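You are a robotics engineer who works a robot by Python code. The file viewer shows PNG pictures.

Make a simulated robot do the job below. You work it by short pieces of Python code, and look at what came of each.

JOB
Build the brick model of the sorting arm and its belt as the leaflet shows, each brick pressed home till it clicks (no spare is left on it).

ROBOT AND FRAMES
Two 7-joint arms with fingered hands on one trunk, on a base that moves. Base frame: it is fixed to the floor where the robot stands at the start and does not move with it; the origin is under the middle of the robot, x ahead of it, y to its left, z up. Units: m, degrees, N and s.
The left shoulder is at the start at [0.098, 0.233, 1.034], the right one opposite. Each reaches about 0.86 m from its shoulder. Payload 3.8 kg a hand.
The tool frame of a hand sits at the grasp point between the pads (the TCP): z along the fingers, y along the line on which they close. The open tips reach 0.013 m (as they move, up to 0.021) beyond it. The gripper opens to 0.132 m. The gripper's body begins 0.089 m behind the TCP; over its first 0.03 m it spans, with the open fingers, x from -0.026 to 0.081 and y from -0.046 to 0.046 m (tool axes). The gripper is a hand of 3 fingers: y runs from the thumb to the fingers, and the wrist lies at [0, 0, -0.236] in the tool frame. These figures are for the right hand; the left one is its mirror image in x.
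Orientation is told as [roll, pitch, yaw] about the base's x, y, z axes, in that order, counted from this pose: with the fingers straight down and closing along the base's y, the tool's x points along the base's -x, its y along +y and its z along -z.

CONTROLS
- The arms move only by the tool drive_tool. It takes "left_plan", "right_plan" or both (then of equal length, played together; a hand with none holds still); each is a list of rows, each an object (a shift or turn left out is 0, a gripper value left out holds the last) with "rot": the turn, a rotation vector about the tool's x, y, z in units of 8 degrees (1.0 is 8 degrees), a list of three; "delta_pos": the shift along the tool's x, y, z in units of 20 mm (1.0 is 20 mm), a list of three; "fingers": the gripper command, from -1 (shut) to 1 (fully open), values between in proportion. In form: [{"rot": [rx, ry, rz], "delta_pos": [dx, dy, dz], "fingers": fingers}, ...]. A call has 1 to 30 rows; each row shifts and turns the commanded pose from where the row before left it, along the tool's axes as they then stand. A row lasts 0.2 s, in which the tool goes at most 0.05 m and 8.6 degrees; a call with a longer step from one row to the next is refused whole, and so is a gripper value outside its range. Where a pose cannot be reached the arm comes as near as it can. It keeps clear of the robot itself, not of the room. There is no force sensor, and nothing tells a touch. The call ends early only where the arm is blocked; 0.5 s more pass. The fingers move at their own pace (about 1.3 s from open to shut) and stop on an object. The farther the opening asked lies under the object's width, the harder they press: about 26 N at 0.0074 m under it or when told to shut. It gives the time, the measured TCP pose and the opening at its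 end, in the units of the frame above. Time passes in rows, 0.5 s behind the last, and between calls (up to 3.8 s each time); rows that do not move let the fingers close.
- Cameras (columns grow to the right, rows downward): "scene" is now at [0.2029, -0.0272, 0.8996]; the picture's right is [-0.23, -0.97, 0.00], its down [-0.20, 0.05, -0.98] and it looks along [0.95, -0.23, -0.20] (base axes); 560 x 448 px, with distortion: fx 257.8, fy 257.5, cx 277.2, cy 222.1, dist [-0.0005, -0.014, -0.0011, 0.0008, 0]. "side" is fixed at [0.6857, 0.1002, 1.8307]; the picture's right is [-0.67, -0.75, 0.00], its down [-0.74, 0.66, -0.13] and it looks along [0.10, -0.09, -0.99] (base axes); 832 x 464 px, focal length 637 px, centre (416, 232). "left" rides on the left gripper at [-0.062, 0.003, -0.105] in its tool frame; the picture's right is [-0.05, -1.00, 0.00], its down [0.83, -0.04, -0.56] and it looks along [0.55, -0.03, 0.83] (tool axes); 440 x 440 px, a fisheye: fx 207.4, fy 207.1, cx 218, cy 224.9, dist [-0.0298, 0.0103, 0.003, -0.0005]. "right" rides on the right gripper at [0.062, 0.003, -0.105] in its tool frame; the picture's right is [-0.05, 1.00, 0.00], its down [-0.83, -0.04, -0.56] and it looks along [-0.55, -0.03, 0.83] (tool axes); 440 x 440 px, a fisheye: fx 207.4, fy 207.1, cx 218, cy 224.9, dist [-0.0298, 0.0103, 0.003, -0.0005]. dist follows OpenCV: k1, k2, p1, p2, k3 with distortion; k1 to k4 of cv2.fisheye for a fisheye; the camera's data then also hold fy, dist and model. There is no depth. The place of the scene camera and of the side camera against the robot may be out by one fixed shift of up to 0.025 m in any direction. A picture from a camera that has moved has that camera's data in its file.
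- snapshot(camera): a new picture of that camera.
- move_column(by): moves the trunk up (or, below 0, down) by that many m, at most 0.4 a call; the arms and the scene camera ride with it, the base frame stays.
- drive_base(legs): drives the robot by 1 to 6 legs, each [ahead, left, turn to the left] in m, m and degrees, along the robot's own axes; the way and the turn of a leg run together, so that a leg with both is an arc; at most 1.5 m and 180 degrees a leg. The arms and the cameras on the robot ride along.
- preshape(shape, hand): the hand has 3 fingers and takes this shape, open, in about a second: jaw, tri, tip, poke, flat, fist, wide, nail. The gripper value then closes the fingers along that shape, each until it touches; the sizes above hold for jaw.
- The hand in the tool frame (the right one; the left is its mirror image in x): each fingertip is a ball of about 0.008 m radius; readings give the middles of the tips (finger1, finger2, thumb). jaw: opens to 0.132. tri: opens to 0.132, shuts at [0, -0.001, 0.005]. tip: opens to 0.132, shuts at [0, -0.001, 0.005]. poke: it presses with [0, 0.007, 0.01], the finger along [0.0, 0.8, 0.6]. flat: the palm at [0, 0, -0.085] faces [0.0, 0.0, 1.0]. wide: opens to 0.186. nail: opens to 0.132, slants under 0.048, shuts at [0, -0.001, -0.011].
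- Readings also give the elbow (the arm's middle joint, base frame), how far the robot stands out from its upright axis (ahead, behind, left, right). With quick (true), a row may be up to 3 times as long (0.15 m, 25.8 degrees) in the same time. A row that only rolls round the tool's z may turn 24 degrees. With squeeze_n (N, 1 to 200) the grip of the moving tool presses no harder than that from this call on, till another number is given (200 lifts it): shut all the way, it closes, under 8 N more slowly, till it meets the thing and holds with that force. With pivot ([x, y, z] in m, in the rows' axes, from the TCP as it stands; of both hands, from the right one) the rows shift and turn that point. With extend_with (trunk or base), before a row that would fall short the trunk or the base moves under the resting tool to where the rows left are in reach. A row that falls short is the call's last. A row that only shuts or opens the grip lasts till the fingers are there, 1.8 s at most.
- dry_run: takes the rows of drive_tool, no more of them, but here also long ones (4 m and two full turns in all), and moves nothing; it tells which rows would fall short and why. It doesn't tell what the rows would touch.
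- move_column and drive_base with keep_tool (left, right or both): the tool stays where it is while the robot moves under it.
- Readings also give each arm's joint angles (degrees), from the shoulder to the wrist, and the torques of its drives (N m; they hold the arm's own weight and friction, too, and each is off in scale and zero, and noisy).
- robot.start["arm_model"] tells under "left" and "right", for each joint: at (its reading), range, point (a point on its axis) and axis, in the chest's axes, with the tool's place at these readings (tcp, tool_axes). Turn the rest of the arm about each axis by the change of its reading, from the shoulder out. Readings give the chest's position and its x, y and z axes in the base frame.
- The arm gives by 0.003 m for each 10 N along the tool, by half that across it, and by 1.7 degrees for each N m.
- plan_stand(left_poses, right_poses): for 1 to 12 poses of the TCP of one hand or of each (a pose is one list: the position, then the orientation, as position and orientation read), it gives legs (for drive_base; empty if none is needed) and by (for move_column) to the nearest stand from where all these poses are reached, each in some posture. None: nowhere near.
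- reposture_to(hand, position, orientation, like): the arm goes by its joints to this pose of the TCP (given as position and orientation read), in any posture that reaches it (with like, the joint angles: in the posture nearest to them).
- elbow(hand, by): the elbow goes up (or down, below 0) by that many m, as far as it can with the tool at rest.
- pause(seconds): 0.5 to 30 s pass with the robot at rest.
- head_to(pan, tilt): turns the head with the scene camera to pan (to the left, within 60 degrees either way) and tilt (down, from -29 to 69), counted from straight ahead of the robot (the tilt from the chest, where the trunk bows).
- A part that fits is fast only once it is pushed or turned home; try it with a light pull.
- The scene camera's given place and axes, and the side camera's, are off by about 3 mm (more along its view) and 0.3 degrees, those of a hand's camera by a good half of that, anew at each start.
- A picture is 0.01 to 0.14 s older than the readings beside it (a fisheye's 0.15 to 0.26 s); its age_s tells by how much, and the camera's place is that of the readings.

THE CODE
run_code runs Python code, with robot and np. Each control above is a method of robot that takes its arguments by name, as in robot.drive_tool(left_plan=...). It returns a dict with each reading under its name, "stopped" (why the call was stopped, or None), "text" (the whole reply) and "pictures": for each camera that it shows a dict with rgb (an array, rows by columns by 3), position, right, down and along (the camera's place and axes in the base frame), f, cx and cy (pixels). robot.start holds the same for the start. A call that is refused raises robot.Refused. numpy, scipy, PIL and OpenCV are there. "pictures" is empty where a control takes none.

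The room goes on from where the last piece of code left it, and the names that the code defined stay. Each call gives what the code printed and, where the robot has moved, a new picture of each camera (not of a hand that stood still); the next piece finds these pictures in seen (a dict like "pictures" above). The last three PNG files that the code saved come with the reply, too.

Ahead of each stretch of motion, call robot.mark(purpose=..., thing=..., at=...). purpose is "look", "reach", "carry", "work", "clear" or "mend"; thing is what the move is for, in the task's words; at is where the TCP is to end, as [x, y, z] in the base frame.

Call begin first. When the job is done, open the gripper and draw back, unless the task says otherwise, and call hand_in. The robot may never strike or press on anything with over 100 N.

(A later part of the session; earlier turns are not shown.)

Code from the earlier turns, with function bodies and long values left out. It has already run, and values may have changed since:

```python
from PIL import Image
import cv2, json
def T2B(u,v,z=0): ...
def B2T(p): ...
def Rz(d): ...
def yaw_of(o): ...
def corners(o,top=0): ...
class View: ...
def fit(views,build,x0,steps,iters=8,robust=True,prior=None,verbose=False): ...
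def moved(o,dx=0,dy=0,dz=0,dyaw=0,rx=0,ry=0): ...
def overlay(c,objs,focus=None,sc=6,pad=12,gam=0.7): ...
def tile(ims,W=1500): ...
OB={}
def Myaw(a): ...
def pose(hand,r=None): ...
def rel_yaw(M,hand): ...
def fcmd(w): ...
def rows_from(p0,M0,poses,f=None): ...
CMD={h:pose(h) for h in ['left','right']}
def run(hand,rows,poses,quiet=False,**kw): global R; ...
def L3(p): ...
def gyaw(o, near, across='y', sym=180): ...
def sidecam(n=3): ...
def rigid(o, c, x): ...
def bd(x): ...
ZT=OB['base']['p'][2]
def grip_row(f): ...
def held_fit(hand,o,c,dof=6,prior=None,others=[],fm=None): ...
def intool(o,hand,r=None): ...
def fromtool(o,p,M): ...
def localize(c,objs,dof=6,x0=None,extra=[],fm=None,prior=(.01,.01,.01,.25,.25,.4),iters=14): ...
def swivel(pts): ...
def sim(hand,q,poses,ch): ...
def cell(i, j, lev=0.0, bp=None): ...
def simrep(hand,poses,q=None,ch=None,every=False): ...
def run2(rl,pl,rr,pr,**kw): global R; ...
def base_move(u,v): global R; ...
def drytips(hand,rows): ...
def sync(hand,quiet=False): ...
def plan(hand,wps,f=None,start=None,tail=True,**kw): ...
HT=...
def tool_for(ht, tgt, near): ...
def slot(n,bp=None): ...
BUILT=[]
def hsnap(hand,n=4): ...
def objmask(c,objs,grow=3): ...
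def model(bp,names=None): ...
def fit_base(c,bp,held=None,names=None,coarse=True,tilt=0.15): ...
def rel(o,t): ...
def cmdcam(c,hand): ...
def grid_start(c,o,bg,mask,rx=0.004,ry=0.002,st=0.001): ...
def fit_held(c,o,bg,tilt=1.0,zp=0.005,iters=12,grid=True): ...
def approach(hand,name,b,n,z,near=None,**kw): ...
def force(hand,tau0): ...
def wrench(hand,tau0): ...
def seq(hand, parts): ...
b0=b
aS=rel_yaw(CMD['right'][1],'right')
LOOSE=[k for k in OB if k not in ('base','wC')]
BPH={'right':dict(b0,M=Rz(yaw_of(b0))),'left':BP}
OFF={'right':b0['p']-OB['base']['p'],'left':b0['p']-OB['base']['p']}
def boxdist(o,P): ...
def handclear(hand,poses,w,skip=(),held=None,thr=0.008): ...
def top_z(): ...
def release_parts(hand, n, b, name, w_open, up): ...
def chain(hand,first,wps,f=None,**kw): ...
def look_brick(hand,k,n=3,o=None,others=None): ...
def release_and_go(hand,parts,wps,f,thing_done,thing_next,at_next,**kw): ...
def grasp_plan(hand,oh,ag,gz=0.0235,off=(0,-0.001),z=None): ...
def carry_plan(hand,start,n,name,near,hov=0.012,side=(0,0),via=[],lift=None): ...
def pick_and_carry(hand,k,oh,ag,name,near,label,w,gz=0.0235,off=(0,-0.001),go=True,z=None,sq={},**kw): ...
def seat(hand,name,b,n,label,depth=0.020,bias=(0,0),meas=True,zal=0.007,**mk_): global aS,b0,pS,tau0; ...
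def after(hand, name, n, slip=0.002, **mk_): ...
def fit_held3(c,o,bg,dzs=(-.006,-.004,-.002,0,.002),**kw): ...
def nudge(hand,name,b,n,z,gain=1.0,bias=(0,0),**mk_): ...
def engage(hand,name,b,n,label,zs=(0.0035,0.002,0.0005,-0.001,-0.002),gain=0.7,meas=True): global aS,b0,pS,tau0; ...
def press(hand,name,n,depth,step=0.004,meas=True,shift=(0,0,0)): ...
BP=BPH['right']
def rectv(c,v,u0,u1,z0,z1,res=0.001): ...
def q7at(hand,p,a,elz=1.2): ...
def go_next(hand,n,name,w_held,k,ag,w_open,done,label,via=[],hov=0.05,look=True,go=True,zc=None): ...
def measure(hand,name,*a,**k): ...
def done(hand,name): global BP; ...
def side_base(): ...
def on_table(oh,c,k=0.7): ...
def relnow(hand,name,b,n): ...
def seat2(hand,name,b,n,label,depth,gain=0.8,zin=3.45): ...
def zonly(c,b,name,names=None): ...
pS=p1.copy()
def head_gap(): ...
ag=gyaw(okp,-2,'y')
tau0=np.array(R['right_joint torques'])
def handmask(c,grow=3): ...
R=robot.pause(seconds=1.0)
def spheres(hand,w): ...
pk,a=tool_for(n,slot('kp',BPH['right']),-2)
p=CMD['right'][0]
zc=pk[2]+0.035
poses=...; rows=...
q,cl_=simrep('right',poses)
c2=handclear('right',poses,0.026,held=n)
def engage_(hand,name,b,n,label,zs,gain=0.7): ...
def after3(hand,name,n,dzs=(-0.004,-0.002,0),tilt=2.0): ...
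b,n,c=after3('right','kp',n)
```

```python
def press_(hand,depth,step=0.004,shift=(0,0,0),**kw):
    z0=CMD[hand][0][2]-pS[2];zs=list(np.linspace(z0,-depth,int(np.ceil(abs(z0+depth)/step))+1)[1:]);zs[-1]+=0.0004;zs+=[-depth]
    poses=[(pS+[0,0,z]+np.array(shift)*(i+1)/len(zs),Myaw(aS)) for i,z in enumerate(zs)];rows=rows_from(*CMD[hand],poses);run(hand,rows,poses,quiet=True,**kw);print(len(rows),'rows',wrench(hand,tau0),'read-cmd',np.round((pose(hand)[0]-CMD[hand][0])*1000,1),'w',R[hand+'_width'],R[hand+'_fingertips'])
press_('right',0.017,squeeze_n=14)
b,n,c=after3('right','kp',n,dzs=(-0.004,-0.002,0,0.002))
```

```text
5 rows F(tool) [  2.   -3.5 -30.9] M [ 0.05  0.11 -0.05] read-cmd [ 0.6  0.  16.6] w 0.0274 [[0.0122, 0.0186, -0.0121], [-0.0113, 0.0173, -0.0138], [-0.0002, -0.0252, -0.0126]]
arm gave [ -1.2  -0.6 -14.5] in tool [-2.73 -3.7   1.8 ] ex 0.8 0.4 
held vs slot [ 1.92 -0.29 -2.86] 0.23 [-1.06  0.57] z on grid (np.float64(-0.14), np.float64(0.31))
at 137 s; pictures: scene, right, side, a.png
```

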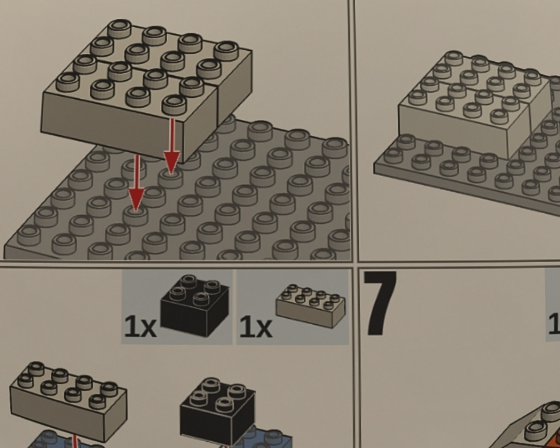

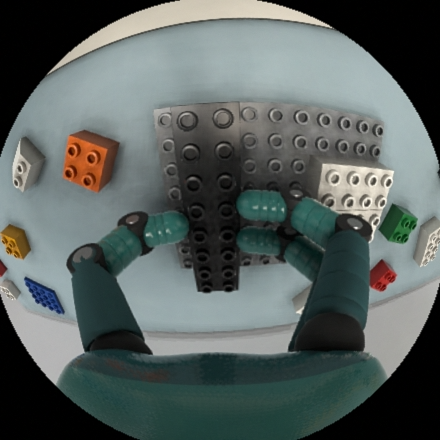

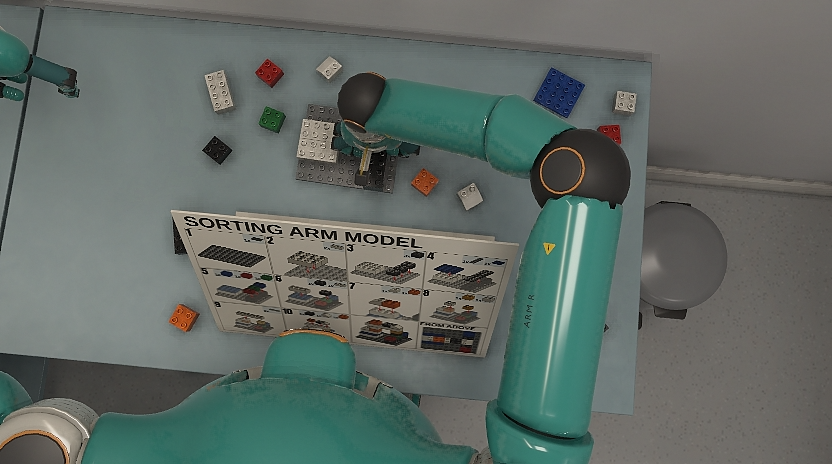

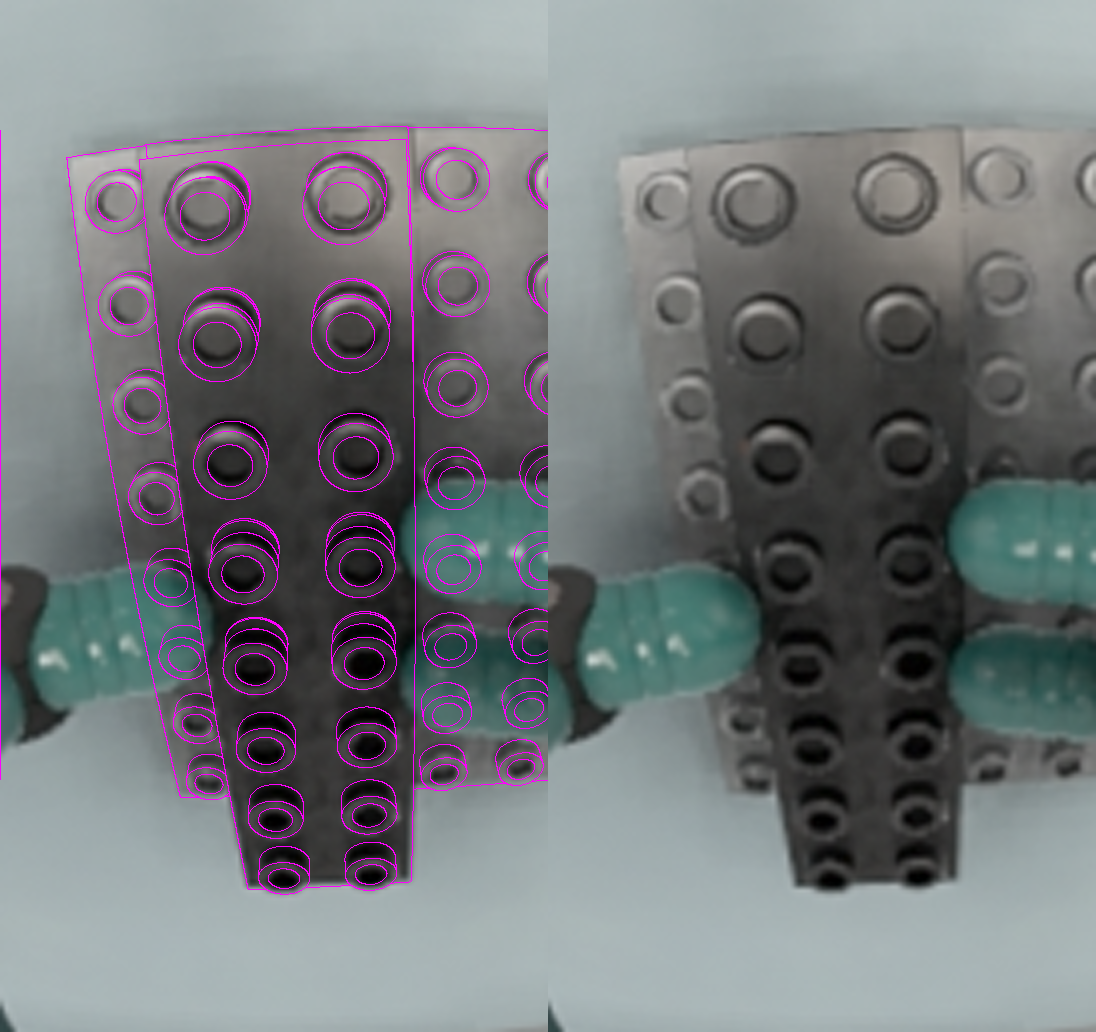

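```python
def seated(c,b,name,names=None,show=False):
    t=slot(name,b);bg=model(b,[k for k in (BUILT if names is None else names) if k!=name]);v=View(c,[t],mask=handmask(c,2))
    def ob(x): return dict(moved(t,0,0,0,0,x[1],x[2]),p=t['p']+b['M'][:,2]*x[0])
    x,s_,ex=fit([v],lambda x:[ob(x)]+bg,[0,0,0],[.0004,.4,.4],iters=12,prior=[.005,1.5,1.5]);o=ob(x)
    hz=np.round(((corners(o)[:4]-t['p'])@t['M'])[:,2]*1000,2)
    if show: im,raw=overlay(c,bg+[o],focus=[o],sc=4,pad=30);Image.fromarray(tile([im,raw],1700)).save('a.png')
    return 'z %.2f corners %s ex %.2f'%(x[0]*1000,hz,ex[0])
print(seated(c,b,'kp',show=True))
p,M=CMD['right'];o,s2,e2=fit_held(c,slot('kp',b),model(b),tilt=2,grid=False);print(rel(o,slot('kp',b)),e2);n=dict(o,p=M.T@(o['p']-p),M=M.T@o['M']);print(n['p'])
```

```text
z -0.05 corners [ 0.66 -0.37 -0.77  0.26] ex 0.33
(array([-0.11,  0.07,  0.11]), np.float64(-0.08), array([0.58, 0.45])) 0.33
[-0.0007 -0.0033 -0.0012]
at 137 s; pictures: a.png
```

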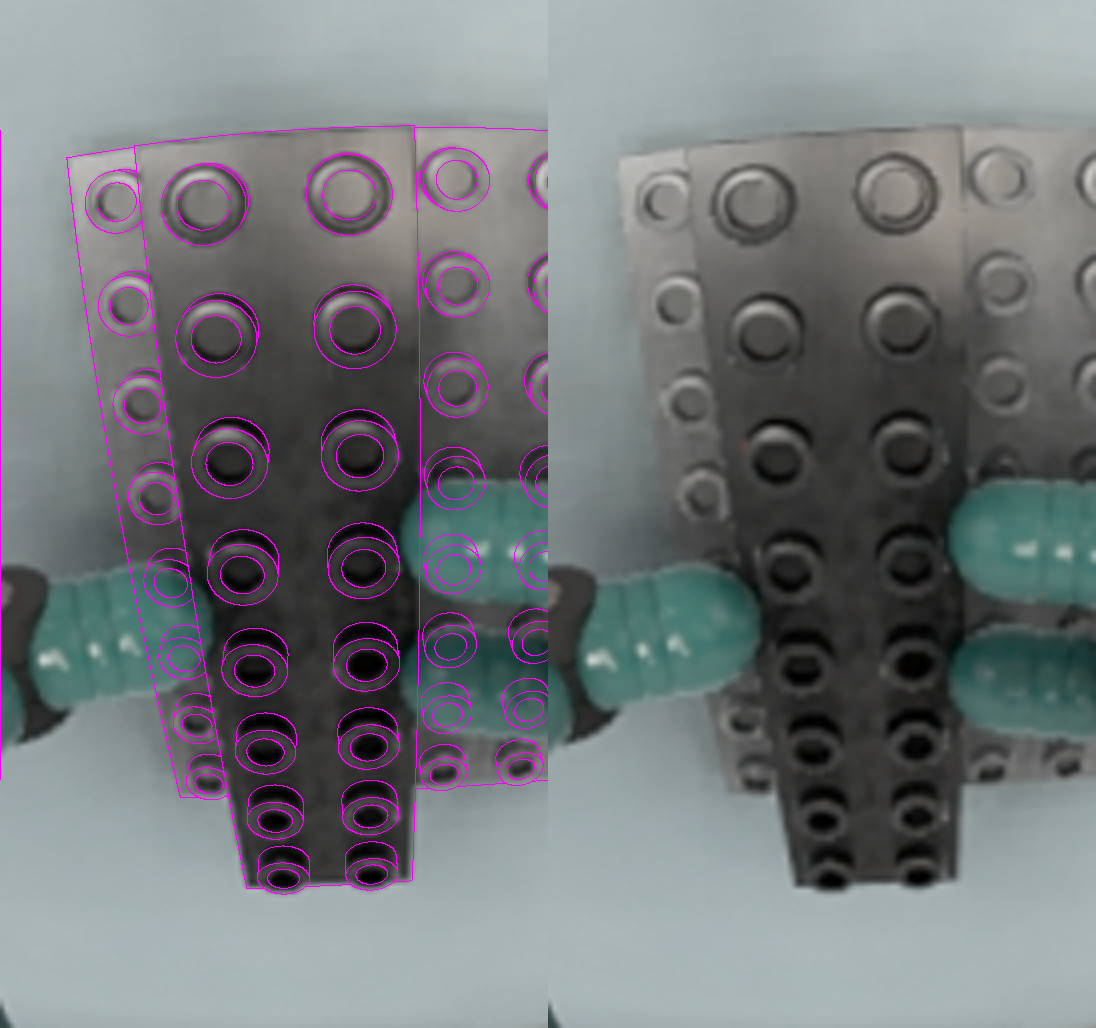

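```python
done('right','kp')
p,M=CMD['right'];a=rel_yaw(M,'right');p0=np.r_[p[:2],slot('kp',BP)['p'][2]+0.001]
robot.mark(purpose="clear",thing="black 2x8 plate (step 4)",at=L3(p0+[0,0,0.05]))
rows,poses=seq('right',[('m',[(p0,a)],dict(vmax=0.01,acc=0.01,vend=0.006,tail=False)),('g',fcmd(0.044))])
r2,p2=plan('right',[(p0+[0,0,0.05],a)],start=poses[-1],f=[None,None]+[fcmd(0.053)]*10,vmax=0.02,tail=False);run('right',rows+r2,poses+p2)
o=moved(OB['bpl'],*OFF['right']);ag=gyaw(o,-20,'y',90);print(ag)
robot.mark(purpose="reach",thing="blue 4x4 plate (step 4)",at=L3(o['p']+[0,0,0.01]))
rows,poses=plan('right',[(T2B(0.26,0.46,p0[2]+0.05),(a+ag)/2)],f=fcmd(0.059),tail=False,vend=0.015);simrep('right',poses);run('right',rows,poses)
c59=hsnap('right',2)
rows,poses=plan('right',[(o['p']+[0,0,0.06],ag),(o['p']+[0,0,0.04],ag)],f=fcmd(0.070));simrep('right',poses);hc=handclear('right',poses,0.07)
if min(hc.values())>0.002:
    run('right',rows,poses);oh,c=look_brick('right','bpl')
    g_=lambda c:cv2.resize(np.clip(255*(c['img'][150:300,60:380]/220)**0.7,0,255).astype(np.uint8),None,fx=4.5,fy=4.5,interpolation=cv2.INTER_CUBIC)
    Image.fromarray(tile([g_(c59),g_(c)])).save('b.png')
```

```text
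right T [0.4377 0.3783 0.8747] yaw -2.9 err mm [0.1 0.2 1. ] rot err [-0.3  -0.1  -0.17] w 0.0527 stopped None
  q [118.6, 38.1, -108.1, 92.3, -72.0, 60.6, 163.6] elbow [0.1979 0.2645 1.2482] clear [0.163 0.15  0.162] chest [0.6155, 0.341, 1.1512] t 139.1
  tips [[0.0116, 0.0342, -0.007], [-0.0115, 0.0345, -0.0081], [0.0008, -0.0357, -0.0089]] tau [15.89, 4.38, 4.15, -1.15, -0.02, 0.03, 0.05]
-23.57612861846181
right 7 rows; min clear [165. 152. 168.] end [183. 175. 244.] max e 0.0 end elbow [0.1012 0.2382 1.2326] swivel 33 q [ 112.   55. -110.   81.  -69.   64.  145.] margin [52. 63. 36. 52. 92. 51.  9.]
right T [0.2609 0.4585 0.8742] yaw -13.2 err mm [-0.4  1.7  0.5] rot err [-0.4   0.2  -0.12] w 0.0583 stopped None
  q [112.0, 54.2, -111.3, 80.4, -67.7, 62.9, 144.1] elbow [0.1026 0.2383 1.2355] clear [0.186 0.176 0.243] chest [0.6134, 0.3417, 1.1537] t 141.0
  tips [[0.0123, 0.0375, -0.0024], [-0.0122, 0.0374, -0.0042], [0.001, -0.0391, -0.0055]] tau [16.38, 3.6, 3.6, -1.52, -0.23, 0.09, 0.25]
right 8 rows; min clear [166. 178. 250.] end [166. 184. 306.] max e 0.0 end elbow [0.0908 0.2389 1.1884] swivel 35 q [ 102.   54. -110.   58.  -63.   65.  131.] margin [59. 77. 36. 56. 97. 49. 29.]
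  hand clear mm: {'wall': np.float64(24.7)}
right T [0.1502 0.5093 0.8381] yaw -23.5 err mm [ 0.5  0.4 -0.4] rot err [ 0.1   0.1  -0.08] w 0.0697 stopped None
  q [102.1, 53.9, -109.5, 57.6, -63.4, 65.3, 131.5] elbow [0.0902 0.2371 1.1897] clear [0.166 0.183 0.306] chest [0.6133, 0.3417, 1.1537] t 142.6
  tips [[0.0117, 0.0424, 0.0039], [-0.0121, 0.043, 0.0042], [0.0, -0.0436, 0.0025]] tau [17.29, 4.97, 2.9, -2.08, -0.23, -0.01, 0.14]
bpl seen-expected mm [-0.9  0.3 -1.4] dyaw -0.06 ex [0.69] z 0.7971
at 143 s; pictures: scene, right, side, a.png, b.png
```

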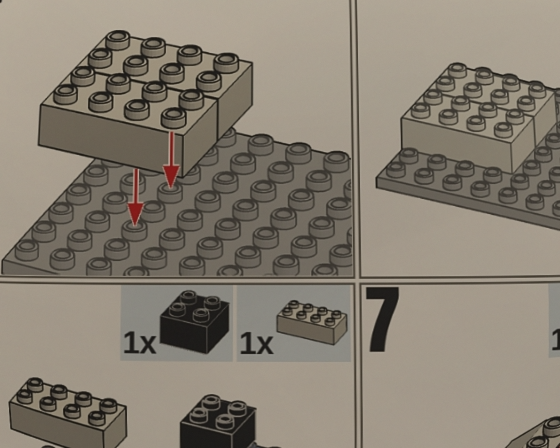

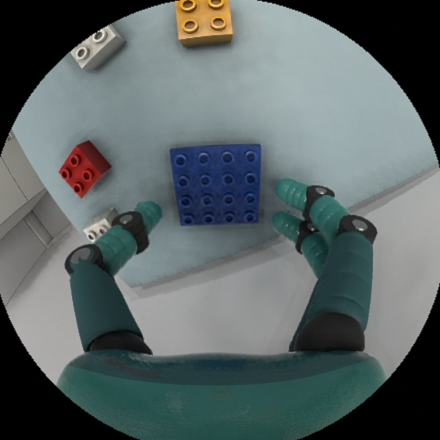

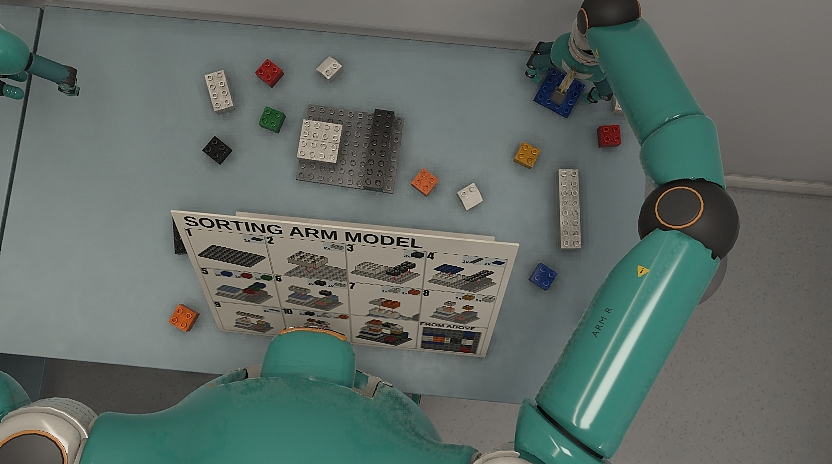

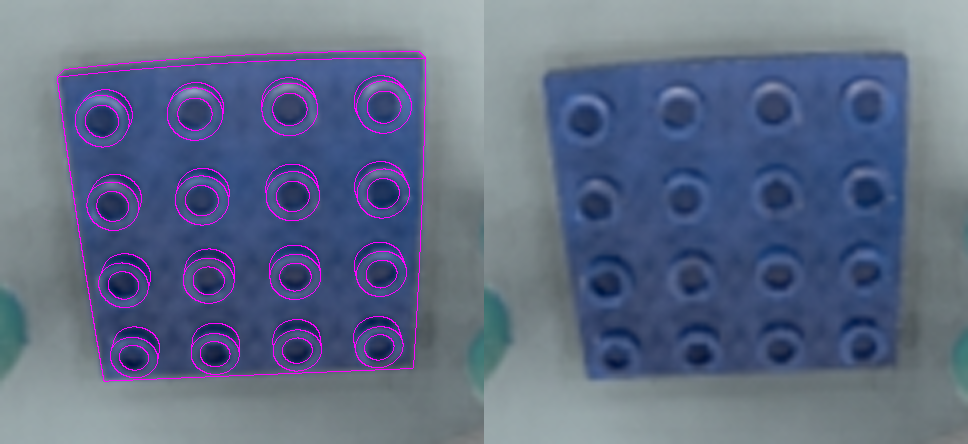

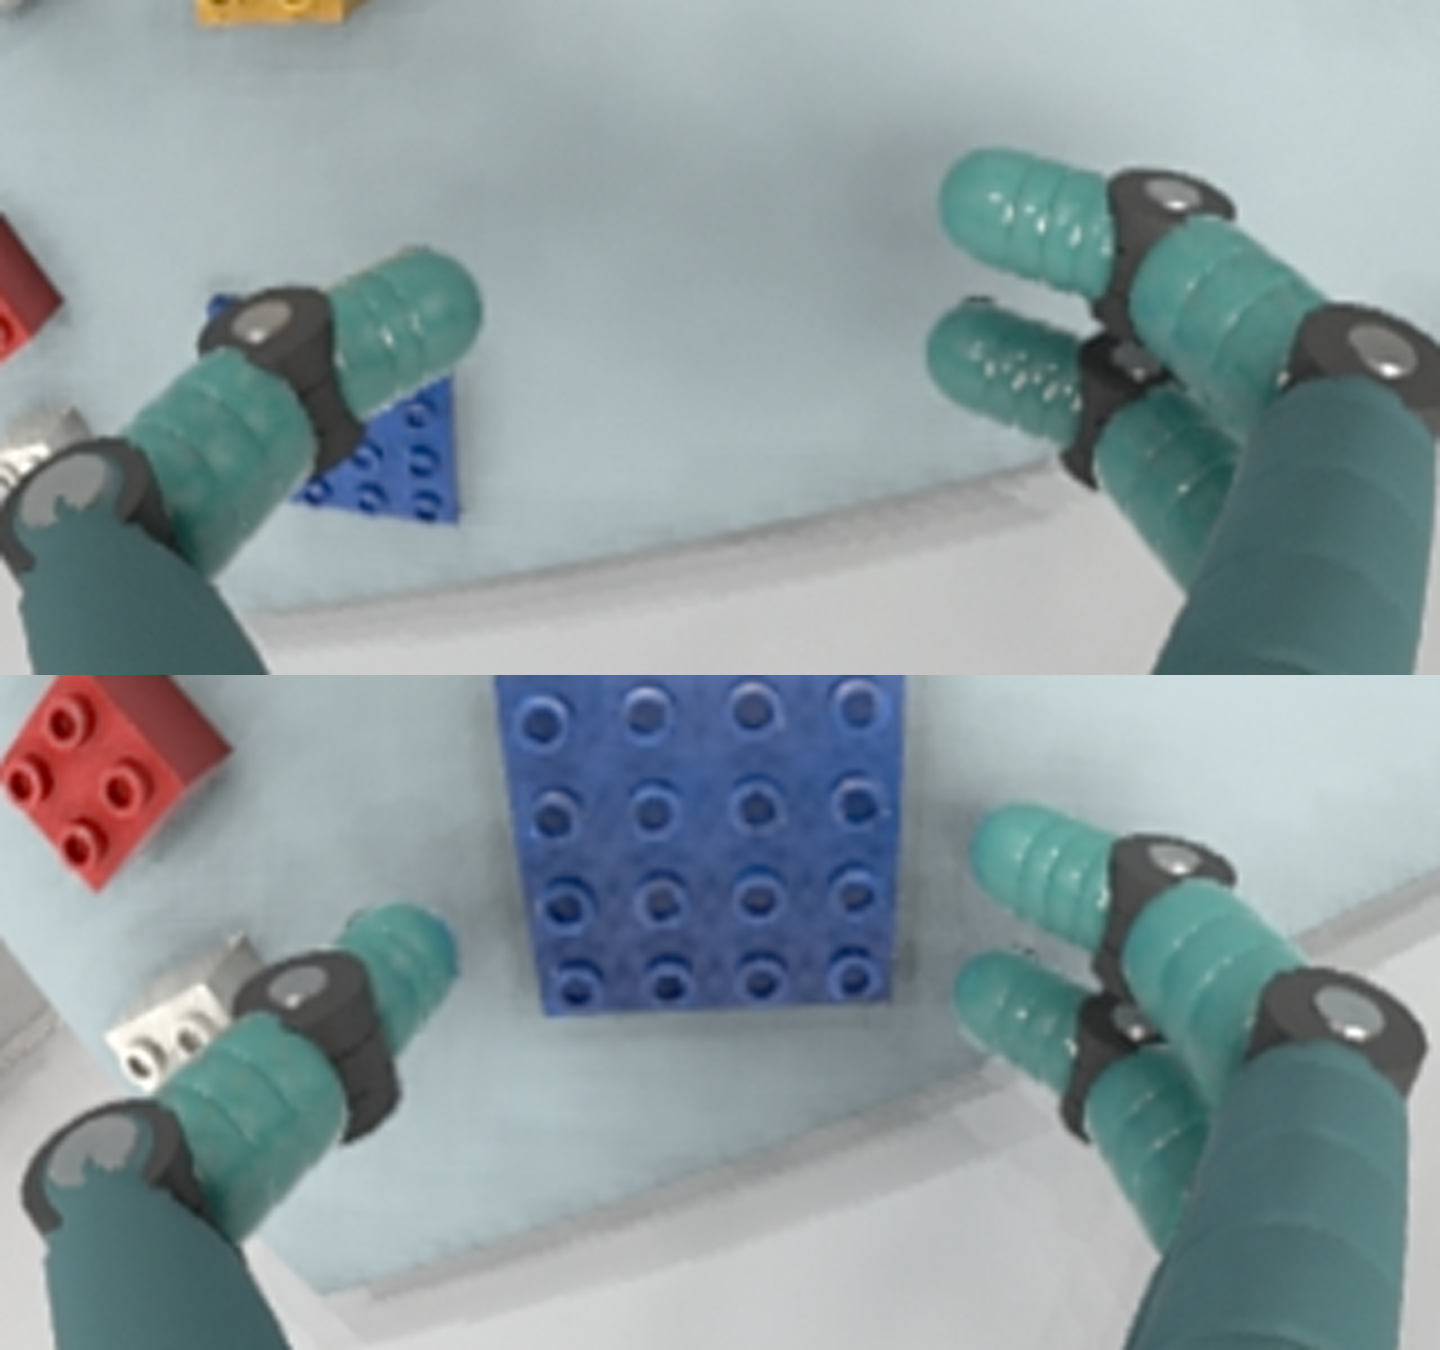

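```python
obp=on_table(oh,c);ag=gyaw(obp,-20,'y',90);M=Myaw(ag);g=np.r_[obp['p'][:2],ZT-0.0004]-M@[-0.0012,-0.0012,0]
tau0=np.array(R['right_joint torques'])
rows,poses=plan('right',[(g+[0,0,0.0118],ag)],vmax=0.010,acc=0.006,vend=0.0015,tail=False)
st=[(0.0110,None),(0.0095,0.0655),(0.0085,None),(0.0068,0.0615),(0.0058,None),(0.0046,0),(0.0034,None),(0.0025,None),(0.0020,None),(0.0019,None)]
p2=[(g+[0,0,z],M) for z,w in st];rows+=rows_from(*poses[-1],p2,[None if w is None else fcmd(w) for z,w in st]);poses+=p2
run('right',rows,poses,squeeze_n=5);print(len(rows),wrench('right',tau0))
c=hsnap('right',3);p,M=CMD['right'];nn=dict(obp,p=np.array([-0.0012,-0.0012,0.0045]),M=M.T@obp['M'])
o1,s_,ex=fit_held3(c,fromtool(nn,p,M),[],dzs=(-0.002,0,0.002),tilt=3);n=dict(o1,p=M.T@(o1['p']-p),M=M.T@o1['M']);print(n['p'],np.degrees(n['M'][:2,2]),ex)
Image.fromarray(tile(list(overlay(c,[o1],sc=4,pad=30)),1700)).save('a.png')
```

```text
right T [0.1537 0.5089 0.8106] yaw -23.5 err mm [ 3.   0.8 10.6] rot err [-0.1  -0.4  -0.14] w 0.0666 stopped None
  q [99.0, 51.8, -109.3, 55.5, -63.8, 62.7, 131.1] elbow [0.0982 0.2398 1.1671] clear [0.154 0.17  0.304] chest [0.6128, 0.3429, 1.1542] t 145.7
  tips [[0.0125, 0.0407, 0.0018], [-0.0125, 0.0392, 0.0013], [-0.0001, -0.0406, -0.0003]] tau [7.51, 2.94, -1.39, 0.57, -0.26, -0.24, 0.03]
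14 F(tool) [ -0.6   1.5 -18.2] M [0.51 0.28 0.11]
[-0.0009 -0.0011  0.008 ] [-0.3268  0.7128] 0.42
at 146 s; pictures: scene, right, side, a.png
```

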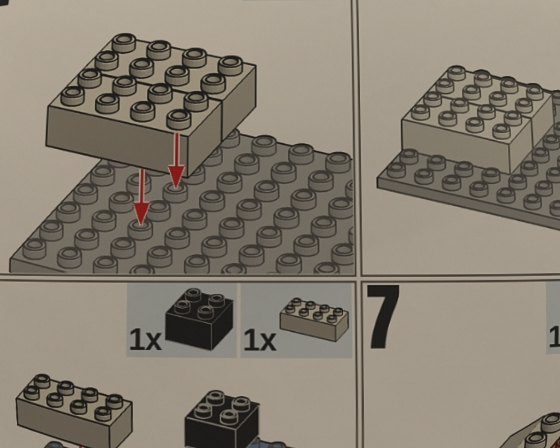

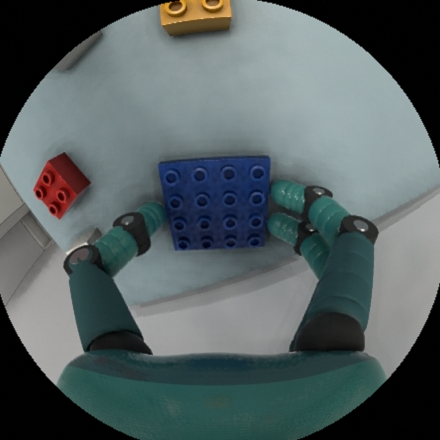

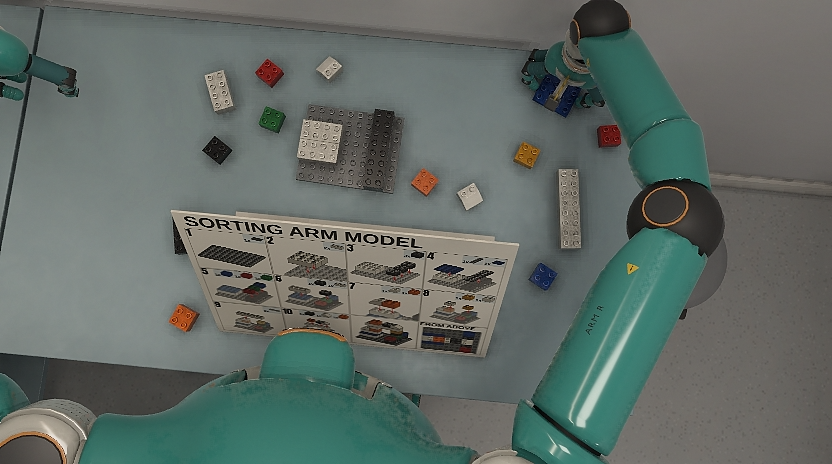

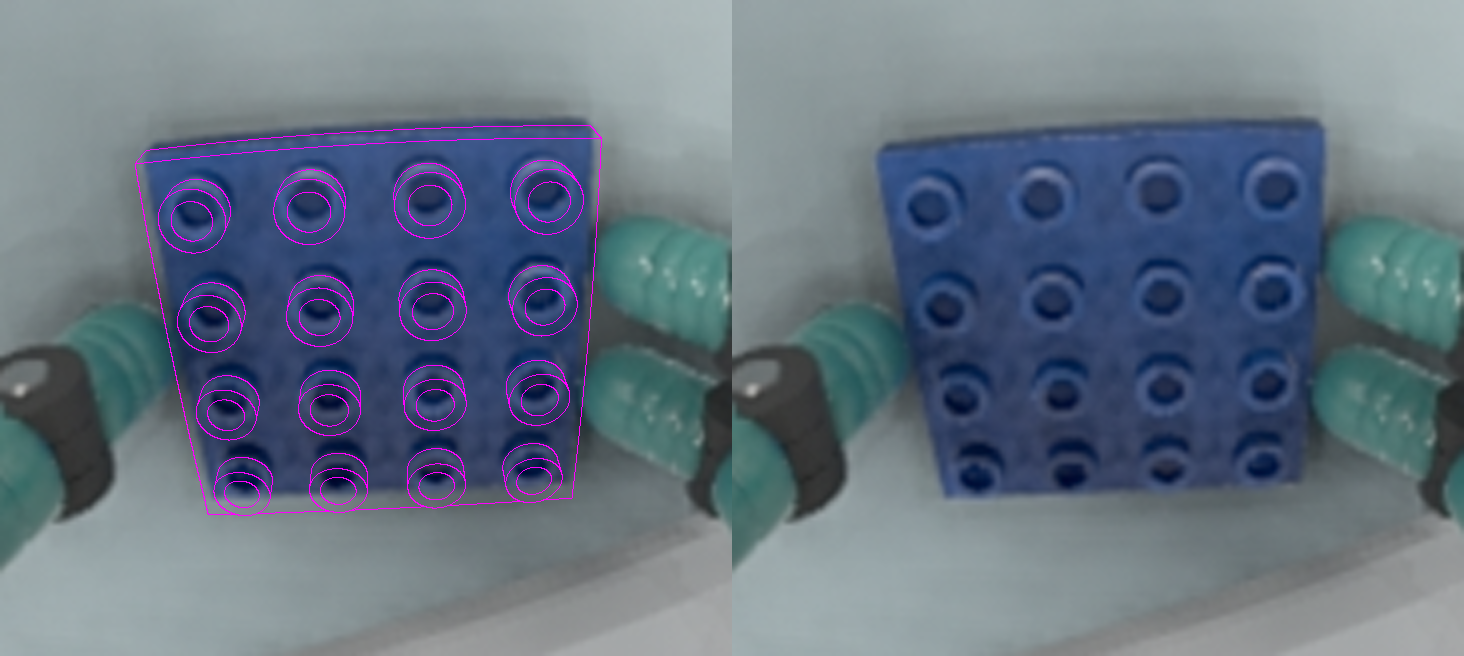

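```python
p,M=CMD['right'];poses=[(p+[0,0,z],M) for z in (0.001,0.0015,0.0012,0.0008,0.0005,0.0004)];rows=rows_from(p,M,poses,fcmd(0.055))
run('right',rows,poses,squeeze_n=14);print(len(rows),wrench('right',tau0))
def held_free(hand,n,dzs,tilt=3,bg=[]):
    c=hsnap(hand,3);p,M=CMD[hand];o=fromtool(n,p,M);o1,s_,ex=fit_held3(c,dict(o,M=Rz(yaw_of(o))),bg,dzs=dzs,tilt=tilt);n=dict(o1,p=M.T@(o1['p']-p),M=M.T@o1['M']);print('in tool',np.round(n['p']*1000,2),np.round(np.degrees(n['M'][:2,2]),2),ex)
    Image.fromarray(tile(list(overlay(c,[o1],sc=4,pad=30)),1700)).save('a.png');return n,c
n,c=held_free('right',dict(nn,p=np.array([-0.0012,-0.0012,0.008])),(-0.004,-0.002,0,0.002,0.004))
```

```text
right T [0.1524 0.5096 0.8085] yaw -23.5 err mm [ 2.5 -0.6  8.1] rot err [-0.3  -0.3  -0.14] w 0.0645 stopped None
  q [98.9, 51.9, -109.2, 55.6, -63.8, 62.5, 131.0] elbow [0.0966 0.2421 1.1698] clear [0.154 0.17  0.304] chest [0.6129, 0.3426, 1.1542] t 147.0
  tips [[0.012, 0.0378, -0.0008], [-0.0121, 0.0376, 0.0011], [0.0007, -0.0367, -0.0009]] tau [9.32, 3.78, -0.17, -0.75, -0.39, 0.03, 0.09]
6 F(tool) [  0.6   1.9 -13.8] M [ 0.3  -0.07  0.05]
in tool [-0.67  0.15 10.73] [-0.04  0.52] 0.75
at 147 s; pictures: scene, side, a.png
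```

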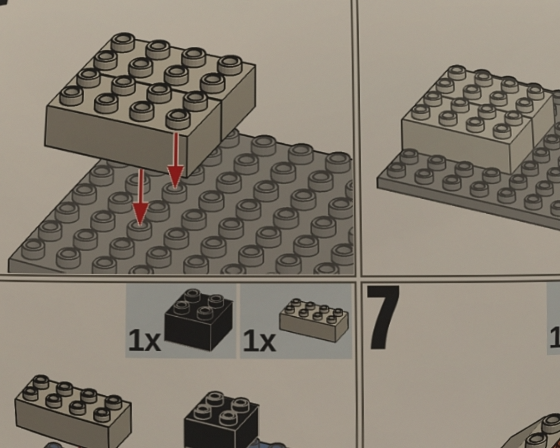

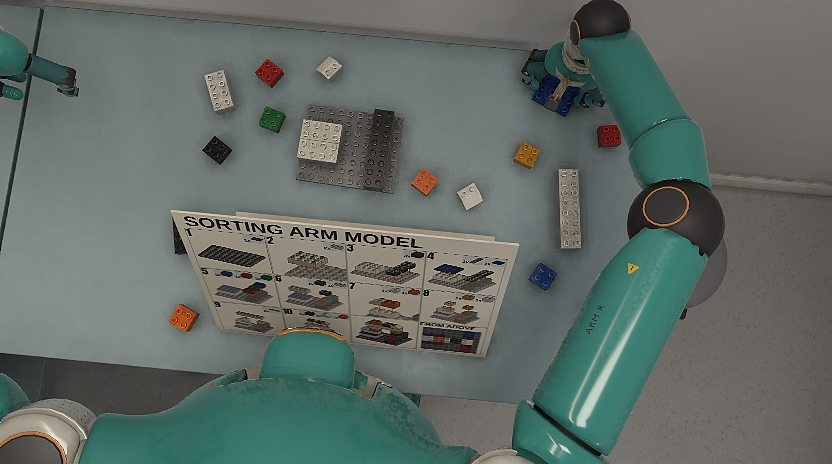

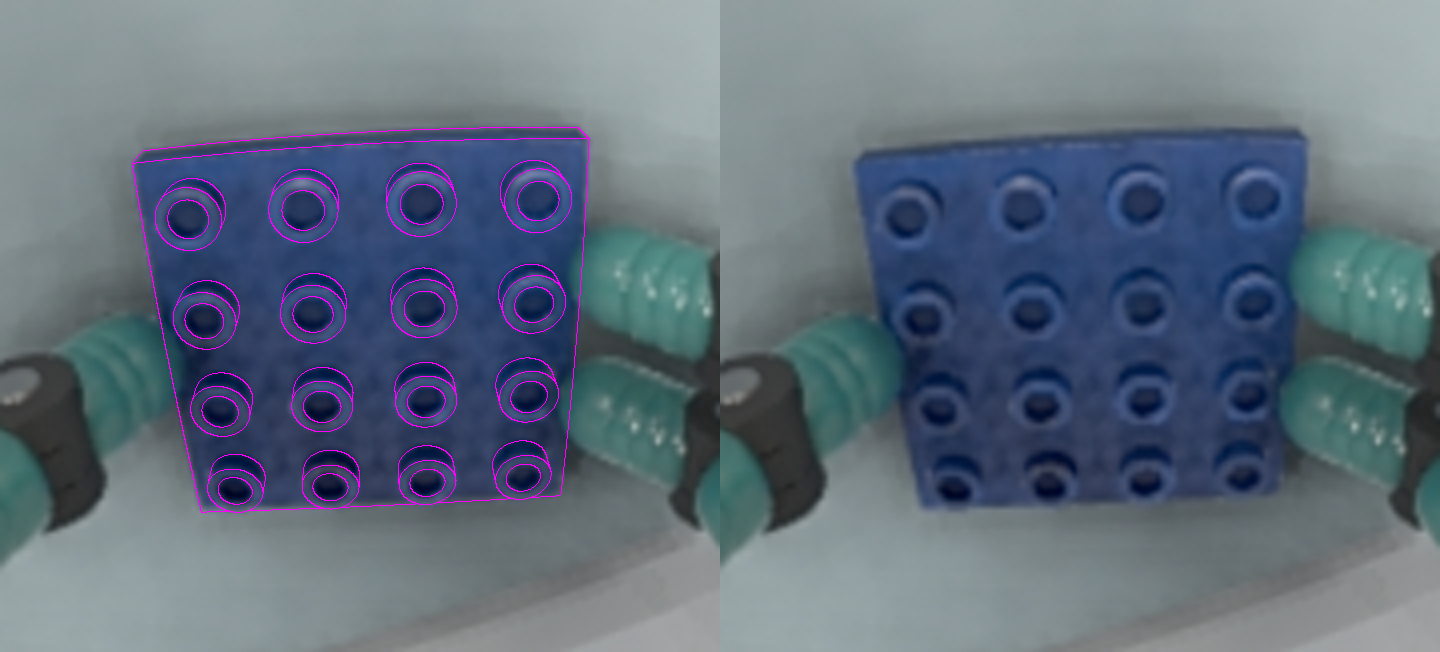

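```python
p,M=CMD['right'];zs=(0.0015,0.003,0.004,0.0048,0.0054,0.006,0.0065,0.0068,0.007)
poses=[(p+[0,0,z],M) for z in zs];rows=rows_from(p,M,poses,-1)
run('right',rows,poses,squeeze_n=5);print(len(rows),wrench('right',tau0))
n,c=held_free('right',n,(-0.004,-0.002,0,0.002))
```

```text
right T [0.1519 0.5071 0.8075] yaw -23.5 err mm [0.5 0.9 0.1] rot err [-0.1  -0.1  -0.14] w 0.0632 stopped None
  q [99.0, 52.0, -109.3, 55.8, -63.8, 62.7, 131.2] elbow [0.0966 0.2421 1.1698] clear [0.154 0.171 0.304] chest [0.6129, 0.3423, 1.1538] t 149.1
  tips [[0.012, 0.0378, -0.0008], [-0.0124, 0.0382, 0.0002], [-0.0001, -0.0364, -0.0017]] tau [15.14, 4.77, 2.23, -1.67, -0.19, 0.29, 0.07]
9 F(tool) [-0.6  1.  -2.7] M [ 0.11 -0.13  0.07]
in tool [-1.04 -0.75 10.36] [0.4  0.26] 0.74
at 149 s; pictures: scene, side, a.png
```

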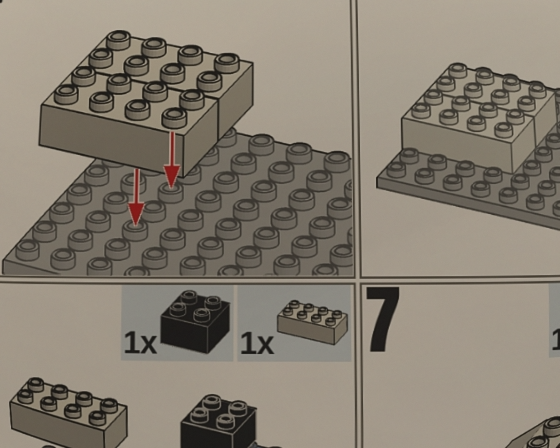

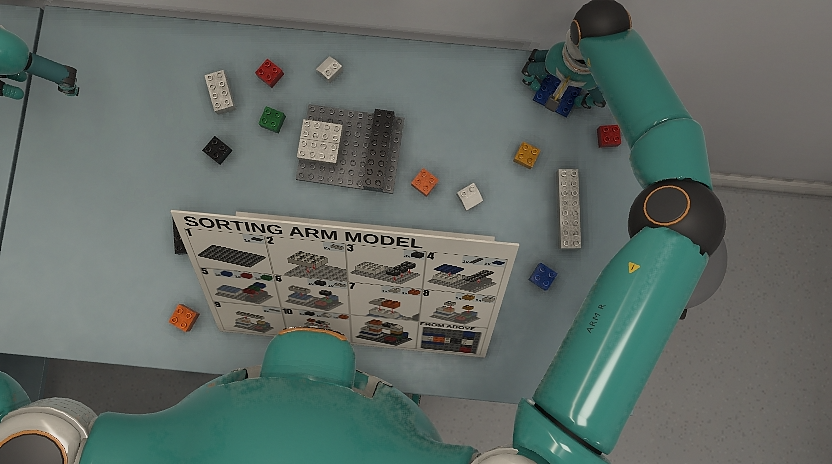

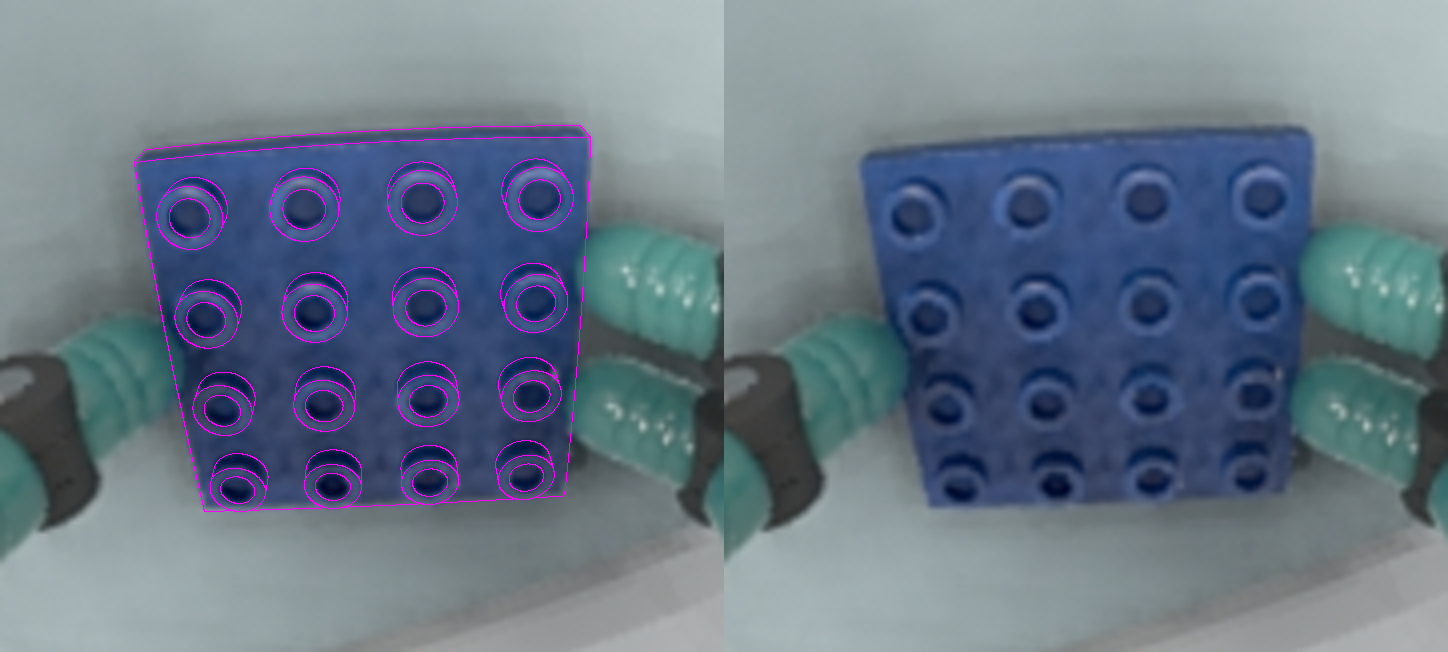

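```python
import inspect
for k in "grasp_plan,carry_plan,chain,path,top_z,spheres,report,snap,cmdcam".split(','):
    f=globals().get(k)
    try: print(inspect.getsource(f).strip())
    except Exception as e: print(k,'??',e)
print(B2T(CMD['right'][0]),rel_yaw(CMD['right'][1],'right'),R['right_width'],R['right_fingertips'],n['p'])
c=hsnap('right',2);Image.fromarray(np.clip(c['rgb'],0,255).astype(np.uint8)).resize((1100,1100),Image.LANCZOS).save('a.png')
s_=sidecam(1);Image.fromarray(np.clip(s_['rgb'],0,255).astype(np.uint8)).resize((1664,928),Image.LANCZOS).save('b.png')
```

```text
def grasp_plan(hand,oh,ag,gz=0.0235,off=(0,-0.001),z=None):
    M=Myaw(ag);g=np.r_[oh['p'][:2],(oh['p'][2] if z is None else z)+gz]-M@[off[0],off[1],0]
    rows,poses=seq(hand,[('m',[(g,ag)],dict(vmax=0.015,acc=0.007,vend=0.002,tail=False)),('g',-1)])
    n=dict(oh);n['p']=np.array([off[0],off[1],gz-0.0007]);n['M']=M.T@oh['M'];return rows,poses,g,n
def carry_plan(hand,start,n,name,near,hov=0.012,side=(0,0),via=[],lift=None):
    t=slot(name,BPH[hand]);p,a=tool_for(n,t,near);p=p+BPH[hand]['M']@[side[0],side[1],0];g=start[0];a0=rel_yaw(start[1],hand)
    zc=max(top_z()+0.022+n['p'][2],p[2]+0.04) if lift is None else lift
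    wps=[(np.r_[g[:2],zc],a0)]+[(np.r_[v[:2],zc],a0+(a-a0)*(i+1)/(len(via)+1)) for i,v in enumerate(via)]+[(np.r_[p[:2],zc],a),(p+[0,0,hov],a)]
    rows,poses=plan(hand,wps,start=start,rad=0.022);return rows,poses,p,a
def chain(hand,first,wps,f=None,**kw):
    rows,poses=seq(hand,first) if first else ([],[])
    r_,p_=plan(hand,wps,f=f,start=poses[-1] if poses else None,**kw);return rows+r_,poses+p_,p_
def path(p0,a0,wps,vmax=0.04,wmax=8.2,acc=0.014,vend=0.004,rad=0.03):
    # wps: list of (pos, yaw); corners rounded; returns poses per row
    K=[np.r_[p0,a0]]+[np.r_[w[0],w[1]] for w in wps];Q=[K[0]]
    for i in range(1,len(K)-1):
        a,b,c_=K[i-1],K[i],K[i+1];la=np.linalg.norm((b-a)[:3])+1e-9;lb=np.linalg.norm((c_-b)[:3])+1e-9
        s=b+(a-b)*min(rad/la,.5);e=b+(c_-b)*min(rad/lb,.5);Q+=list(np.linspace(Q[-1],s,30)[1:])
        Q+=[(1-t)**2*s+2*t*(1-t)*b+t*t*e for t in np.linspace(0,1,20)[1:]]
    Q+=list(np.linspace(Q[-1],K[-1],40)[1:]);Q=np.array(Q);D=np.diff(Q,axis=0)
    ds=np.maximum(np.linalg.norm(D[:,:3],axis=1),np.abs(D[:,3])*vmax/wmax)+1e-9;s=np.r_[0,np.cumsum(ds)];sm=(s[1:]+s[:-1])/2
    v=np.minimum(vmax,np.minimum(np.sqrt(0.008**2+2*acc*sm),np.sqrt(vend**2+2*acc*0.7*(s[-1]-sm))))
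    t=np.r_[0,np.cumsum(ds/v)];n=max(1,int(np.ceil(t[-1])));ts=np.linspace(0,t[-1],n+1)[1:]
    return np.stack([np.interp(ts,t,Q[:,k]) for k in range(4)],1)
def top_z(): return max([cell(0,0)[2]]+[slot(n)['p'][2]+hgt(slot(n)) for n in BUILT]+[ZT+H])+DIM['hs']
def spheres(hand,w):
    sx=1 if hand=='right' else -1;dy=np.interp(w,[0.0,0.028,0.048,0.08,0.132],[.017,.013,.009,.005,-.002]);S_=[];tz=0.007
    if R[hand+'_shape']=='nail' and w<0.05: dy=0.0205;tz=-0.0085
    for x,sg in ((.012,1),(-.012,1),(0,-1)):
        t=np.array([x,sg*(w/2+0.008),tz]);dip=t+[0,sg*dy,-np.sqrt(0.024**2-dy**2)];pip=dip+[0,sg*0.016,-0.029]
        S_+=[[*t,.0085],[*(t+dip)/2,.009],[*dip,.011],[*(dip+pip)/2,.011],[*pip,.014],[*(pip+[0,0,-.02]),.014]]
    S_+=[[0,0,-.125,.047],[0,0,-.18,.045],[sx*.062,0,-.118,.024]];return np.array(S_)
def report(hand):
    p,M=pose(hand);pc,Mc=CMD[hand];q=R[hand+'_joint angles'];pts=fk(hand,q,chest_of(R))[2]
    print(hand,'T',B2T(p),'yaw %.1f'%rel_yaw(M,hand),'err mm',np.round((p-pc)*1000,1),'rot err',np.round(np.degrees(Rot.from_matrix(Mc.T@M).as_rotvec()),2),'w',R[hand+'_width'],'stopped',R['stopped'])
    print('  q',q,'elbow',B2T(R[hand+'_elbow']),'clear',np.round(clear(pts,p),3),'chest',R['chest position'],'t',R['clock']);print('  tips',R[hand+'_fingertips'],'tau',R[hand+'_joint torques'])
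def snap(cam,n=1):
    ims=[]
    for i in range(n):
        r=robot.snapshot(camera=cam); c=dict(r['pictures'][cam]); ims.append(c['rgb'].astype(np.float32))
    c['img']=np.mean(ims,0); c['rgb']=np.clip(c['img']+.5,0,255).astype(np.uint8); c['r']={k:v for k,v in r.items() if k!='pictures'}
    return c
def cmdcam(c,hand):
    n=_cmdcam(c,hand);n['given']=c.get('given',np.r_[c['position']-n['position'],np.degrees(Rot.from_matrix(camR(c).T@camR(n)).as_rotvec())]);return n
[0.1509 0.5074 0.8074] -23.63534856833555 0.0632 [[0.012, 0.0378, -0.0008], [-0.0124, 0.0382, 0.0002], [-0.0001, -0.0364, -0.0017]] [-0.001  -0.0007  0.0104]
at 149 s; pictures: a.png, b.png
```

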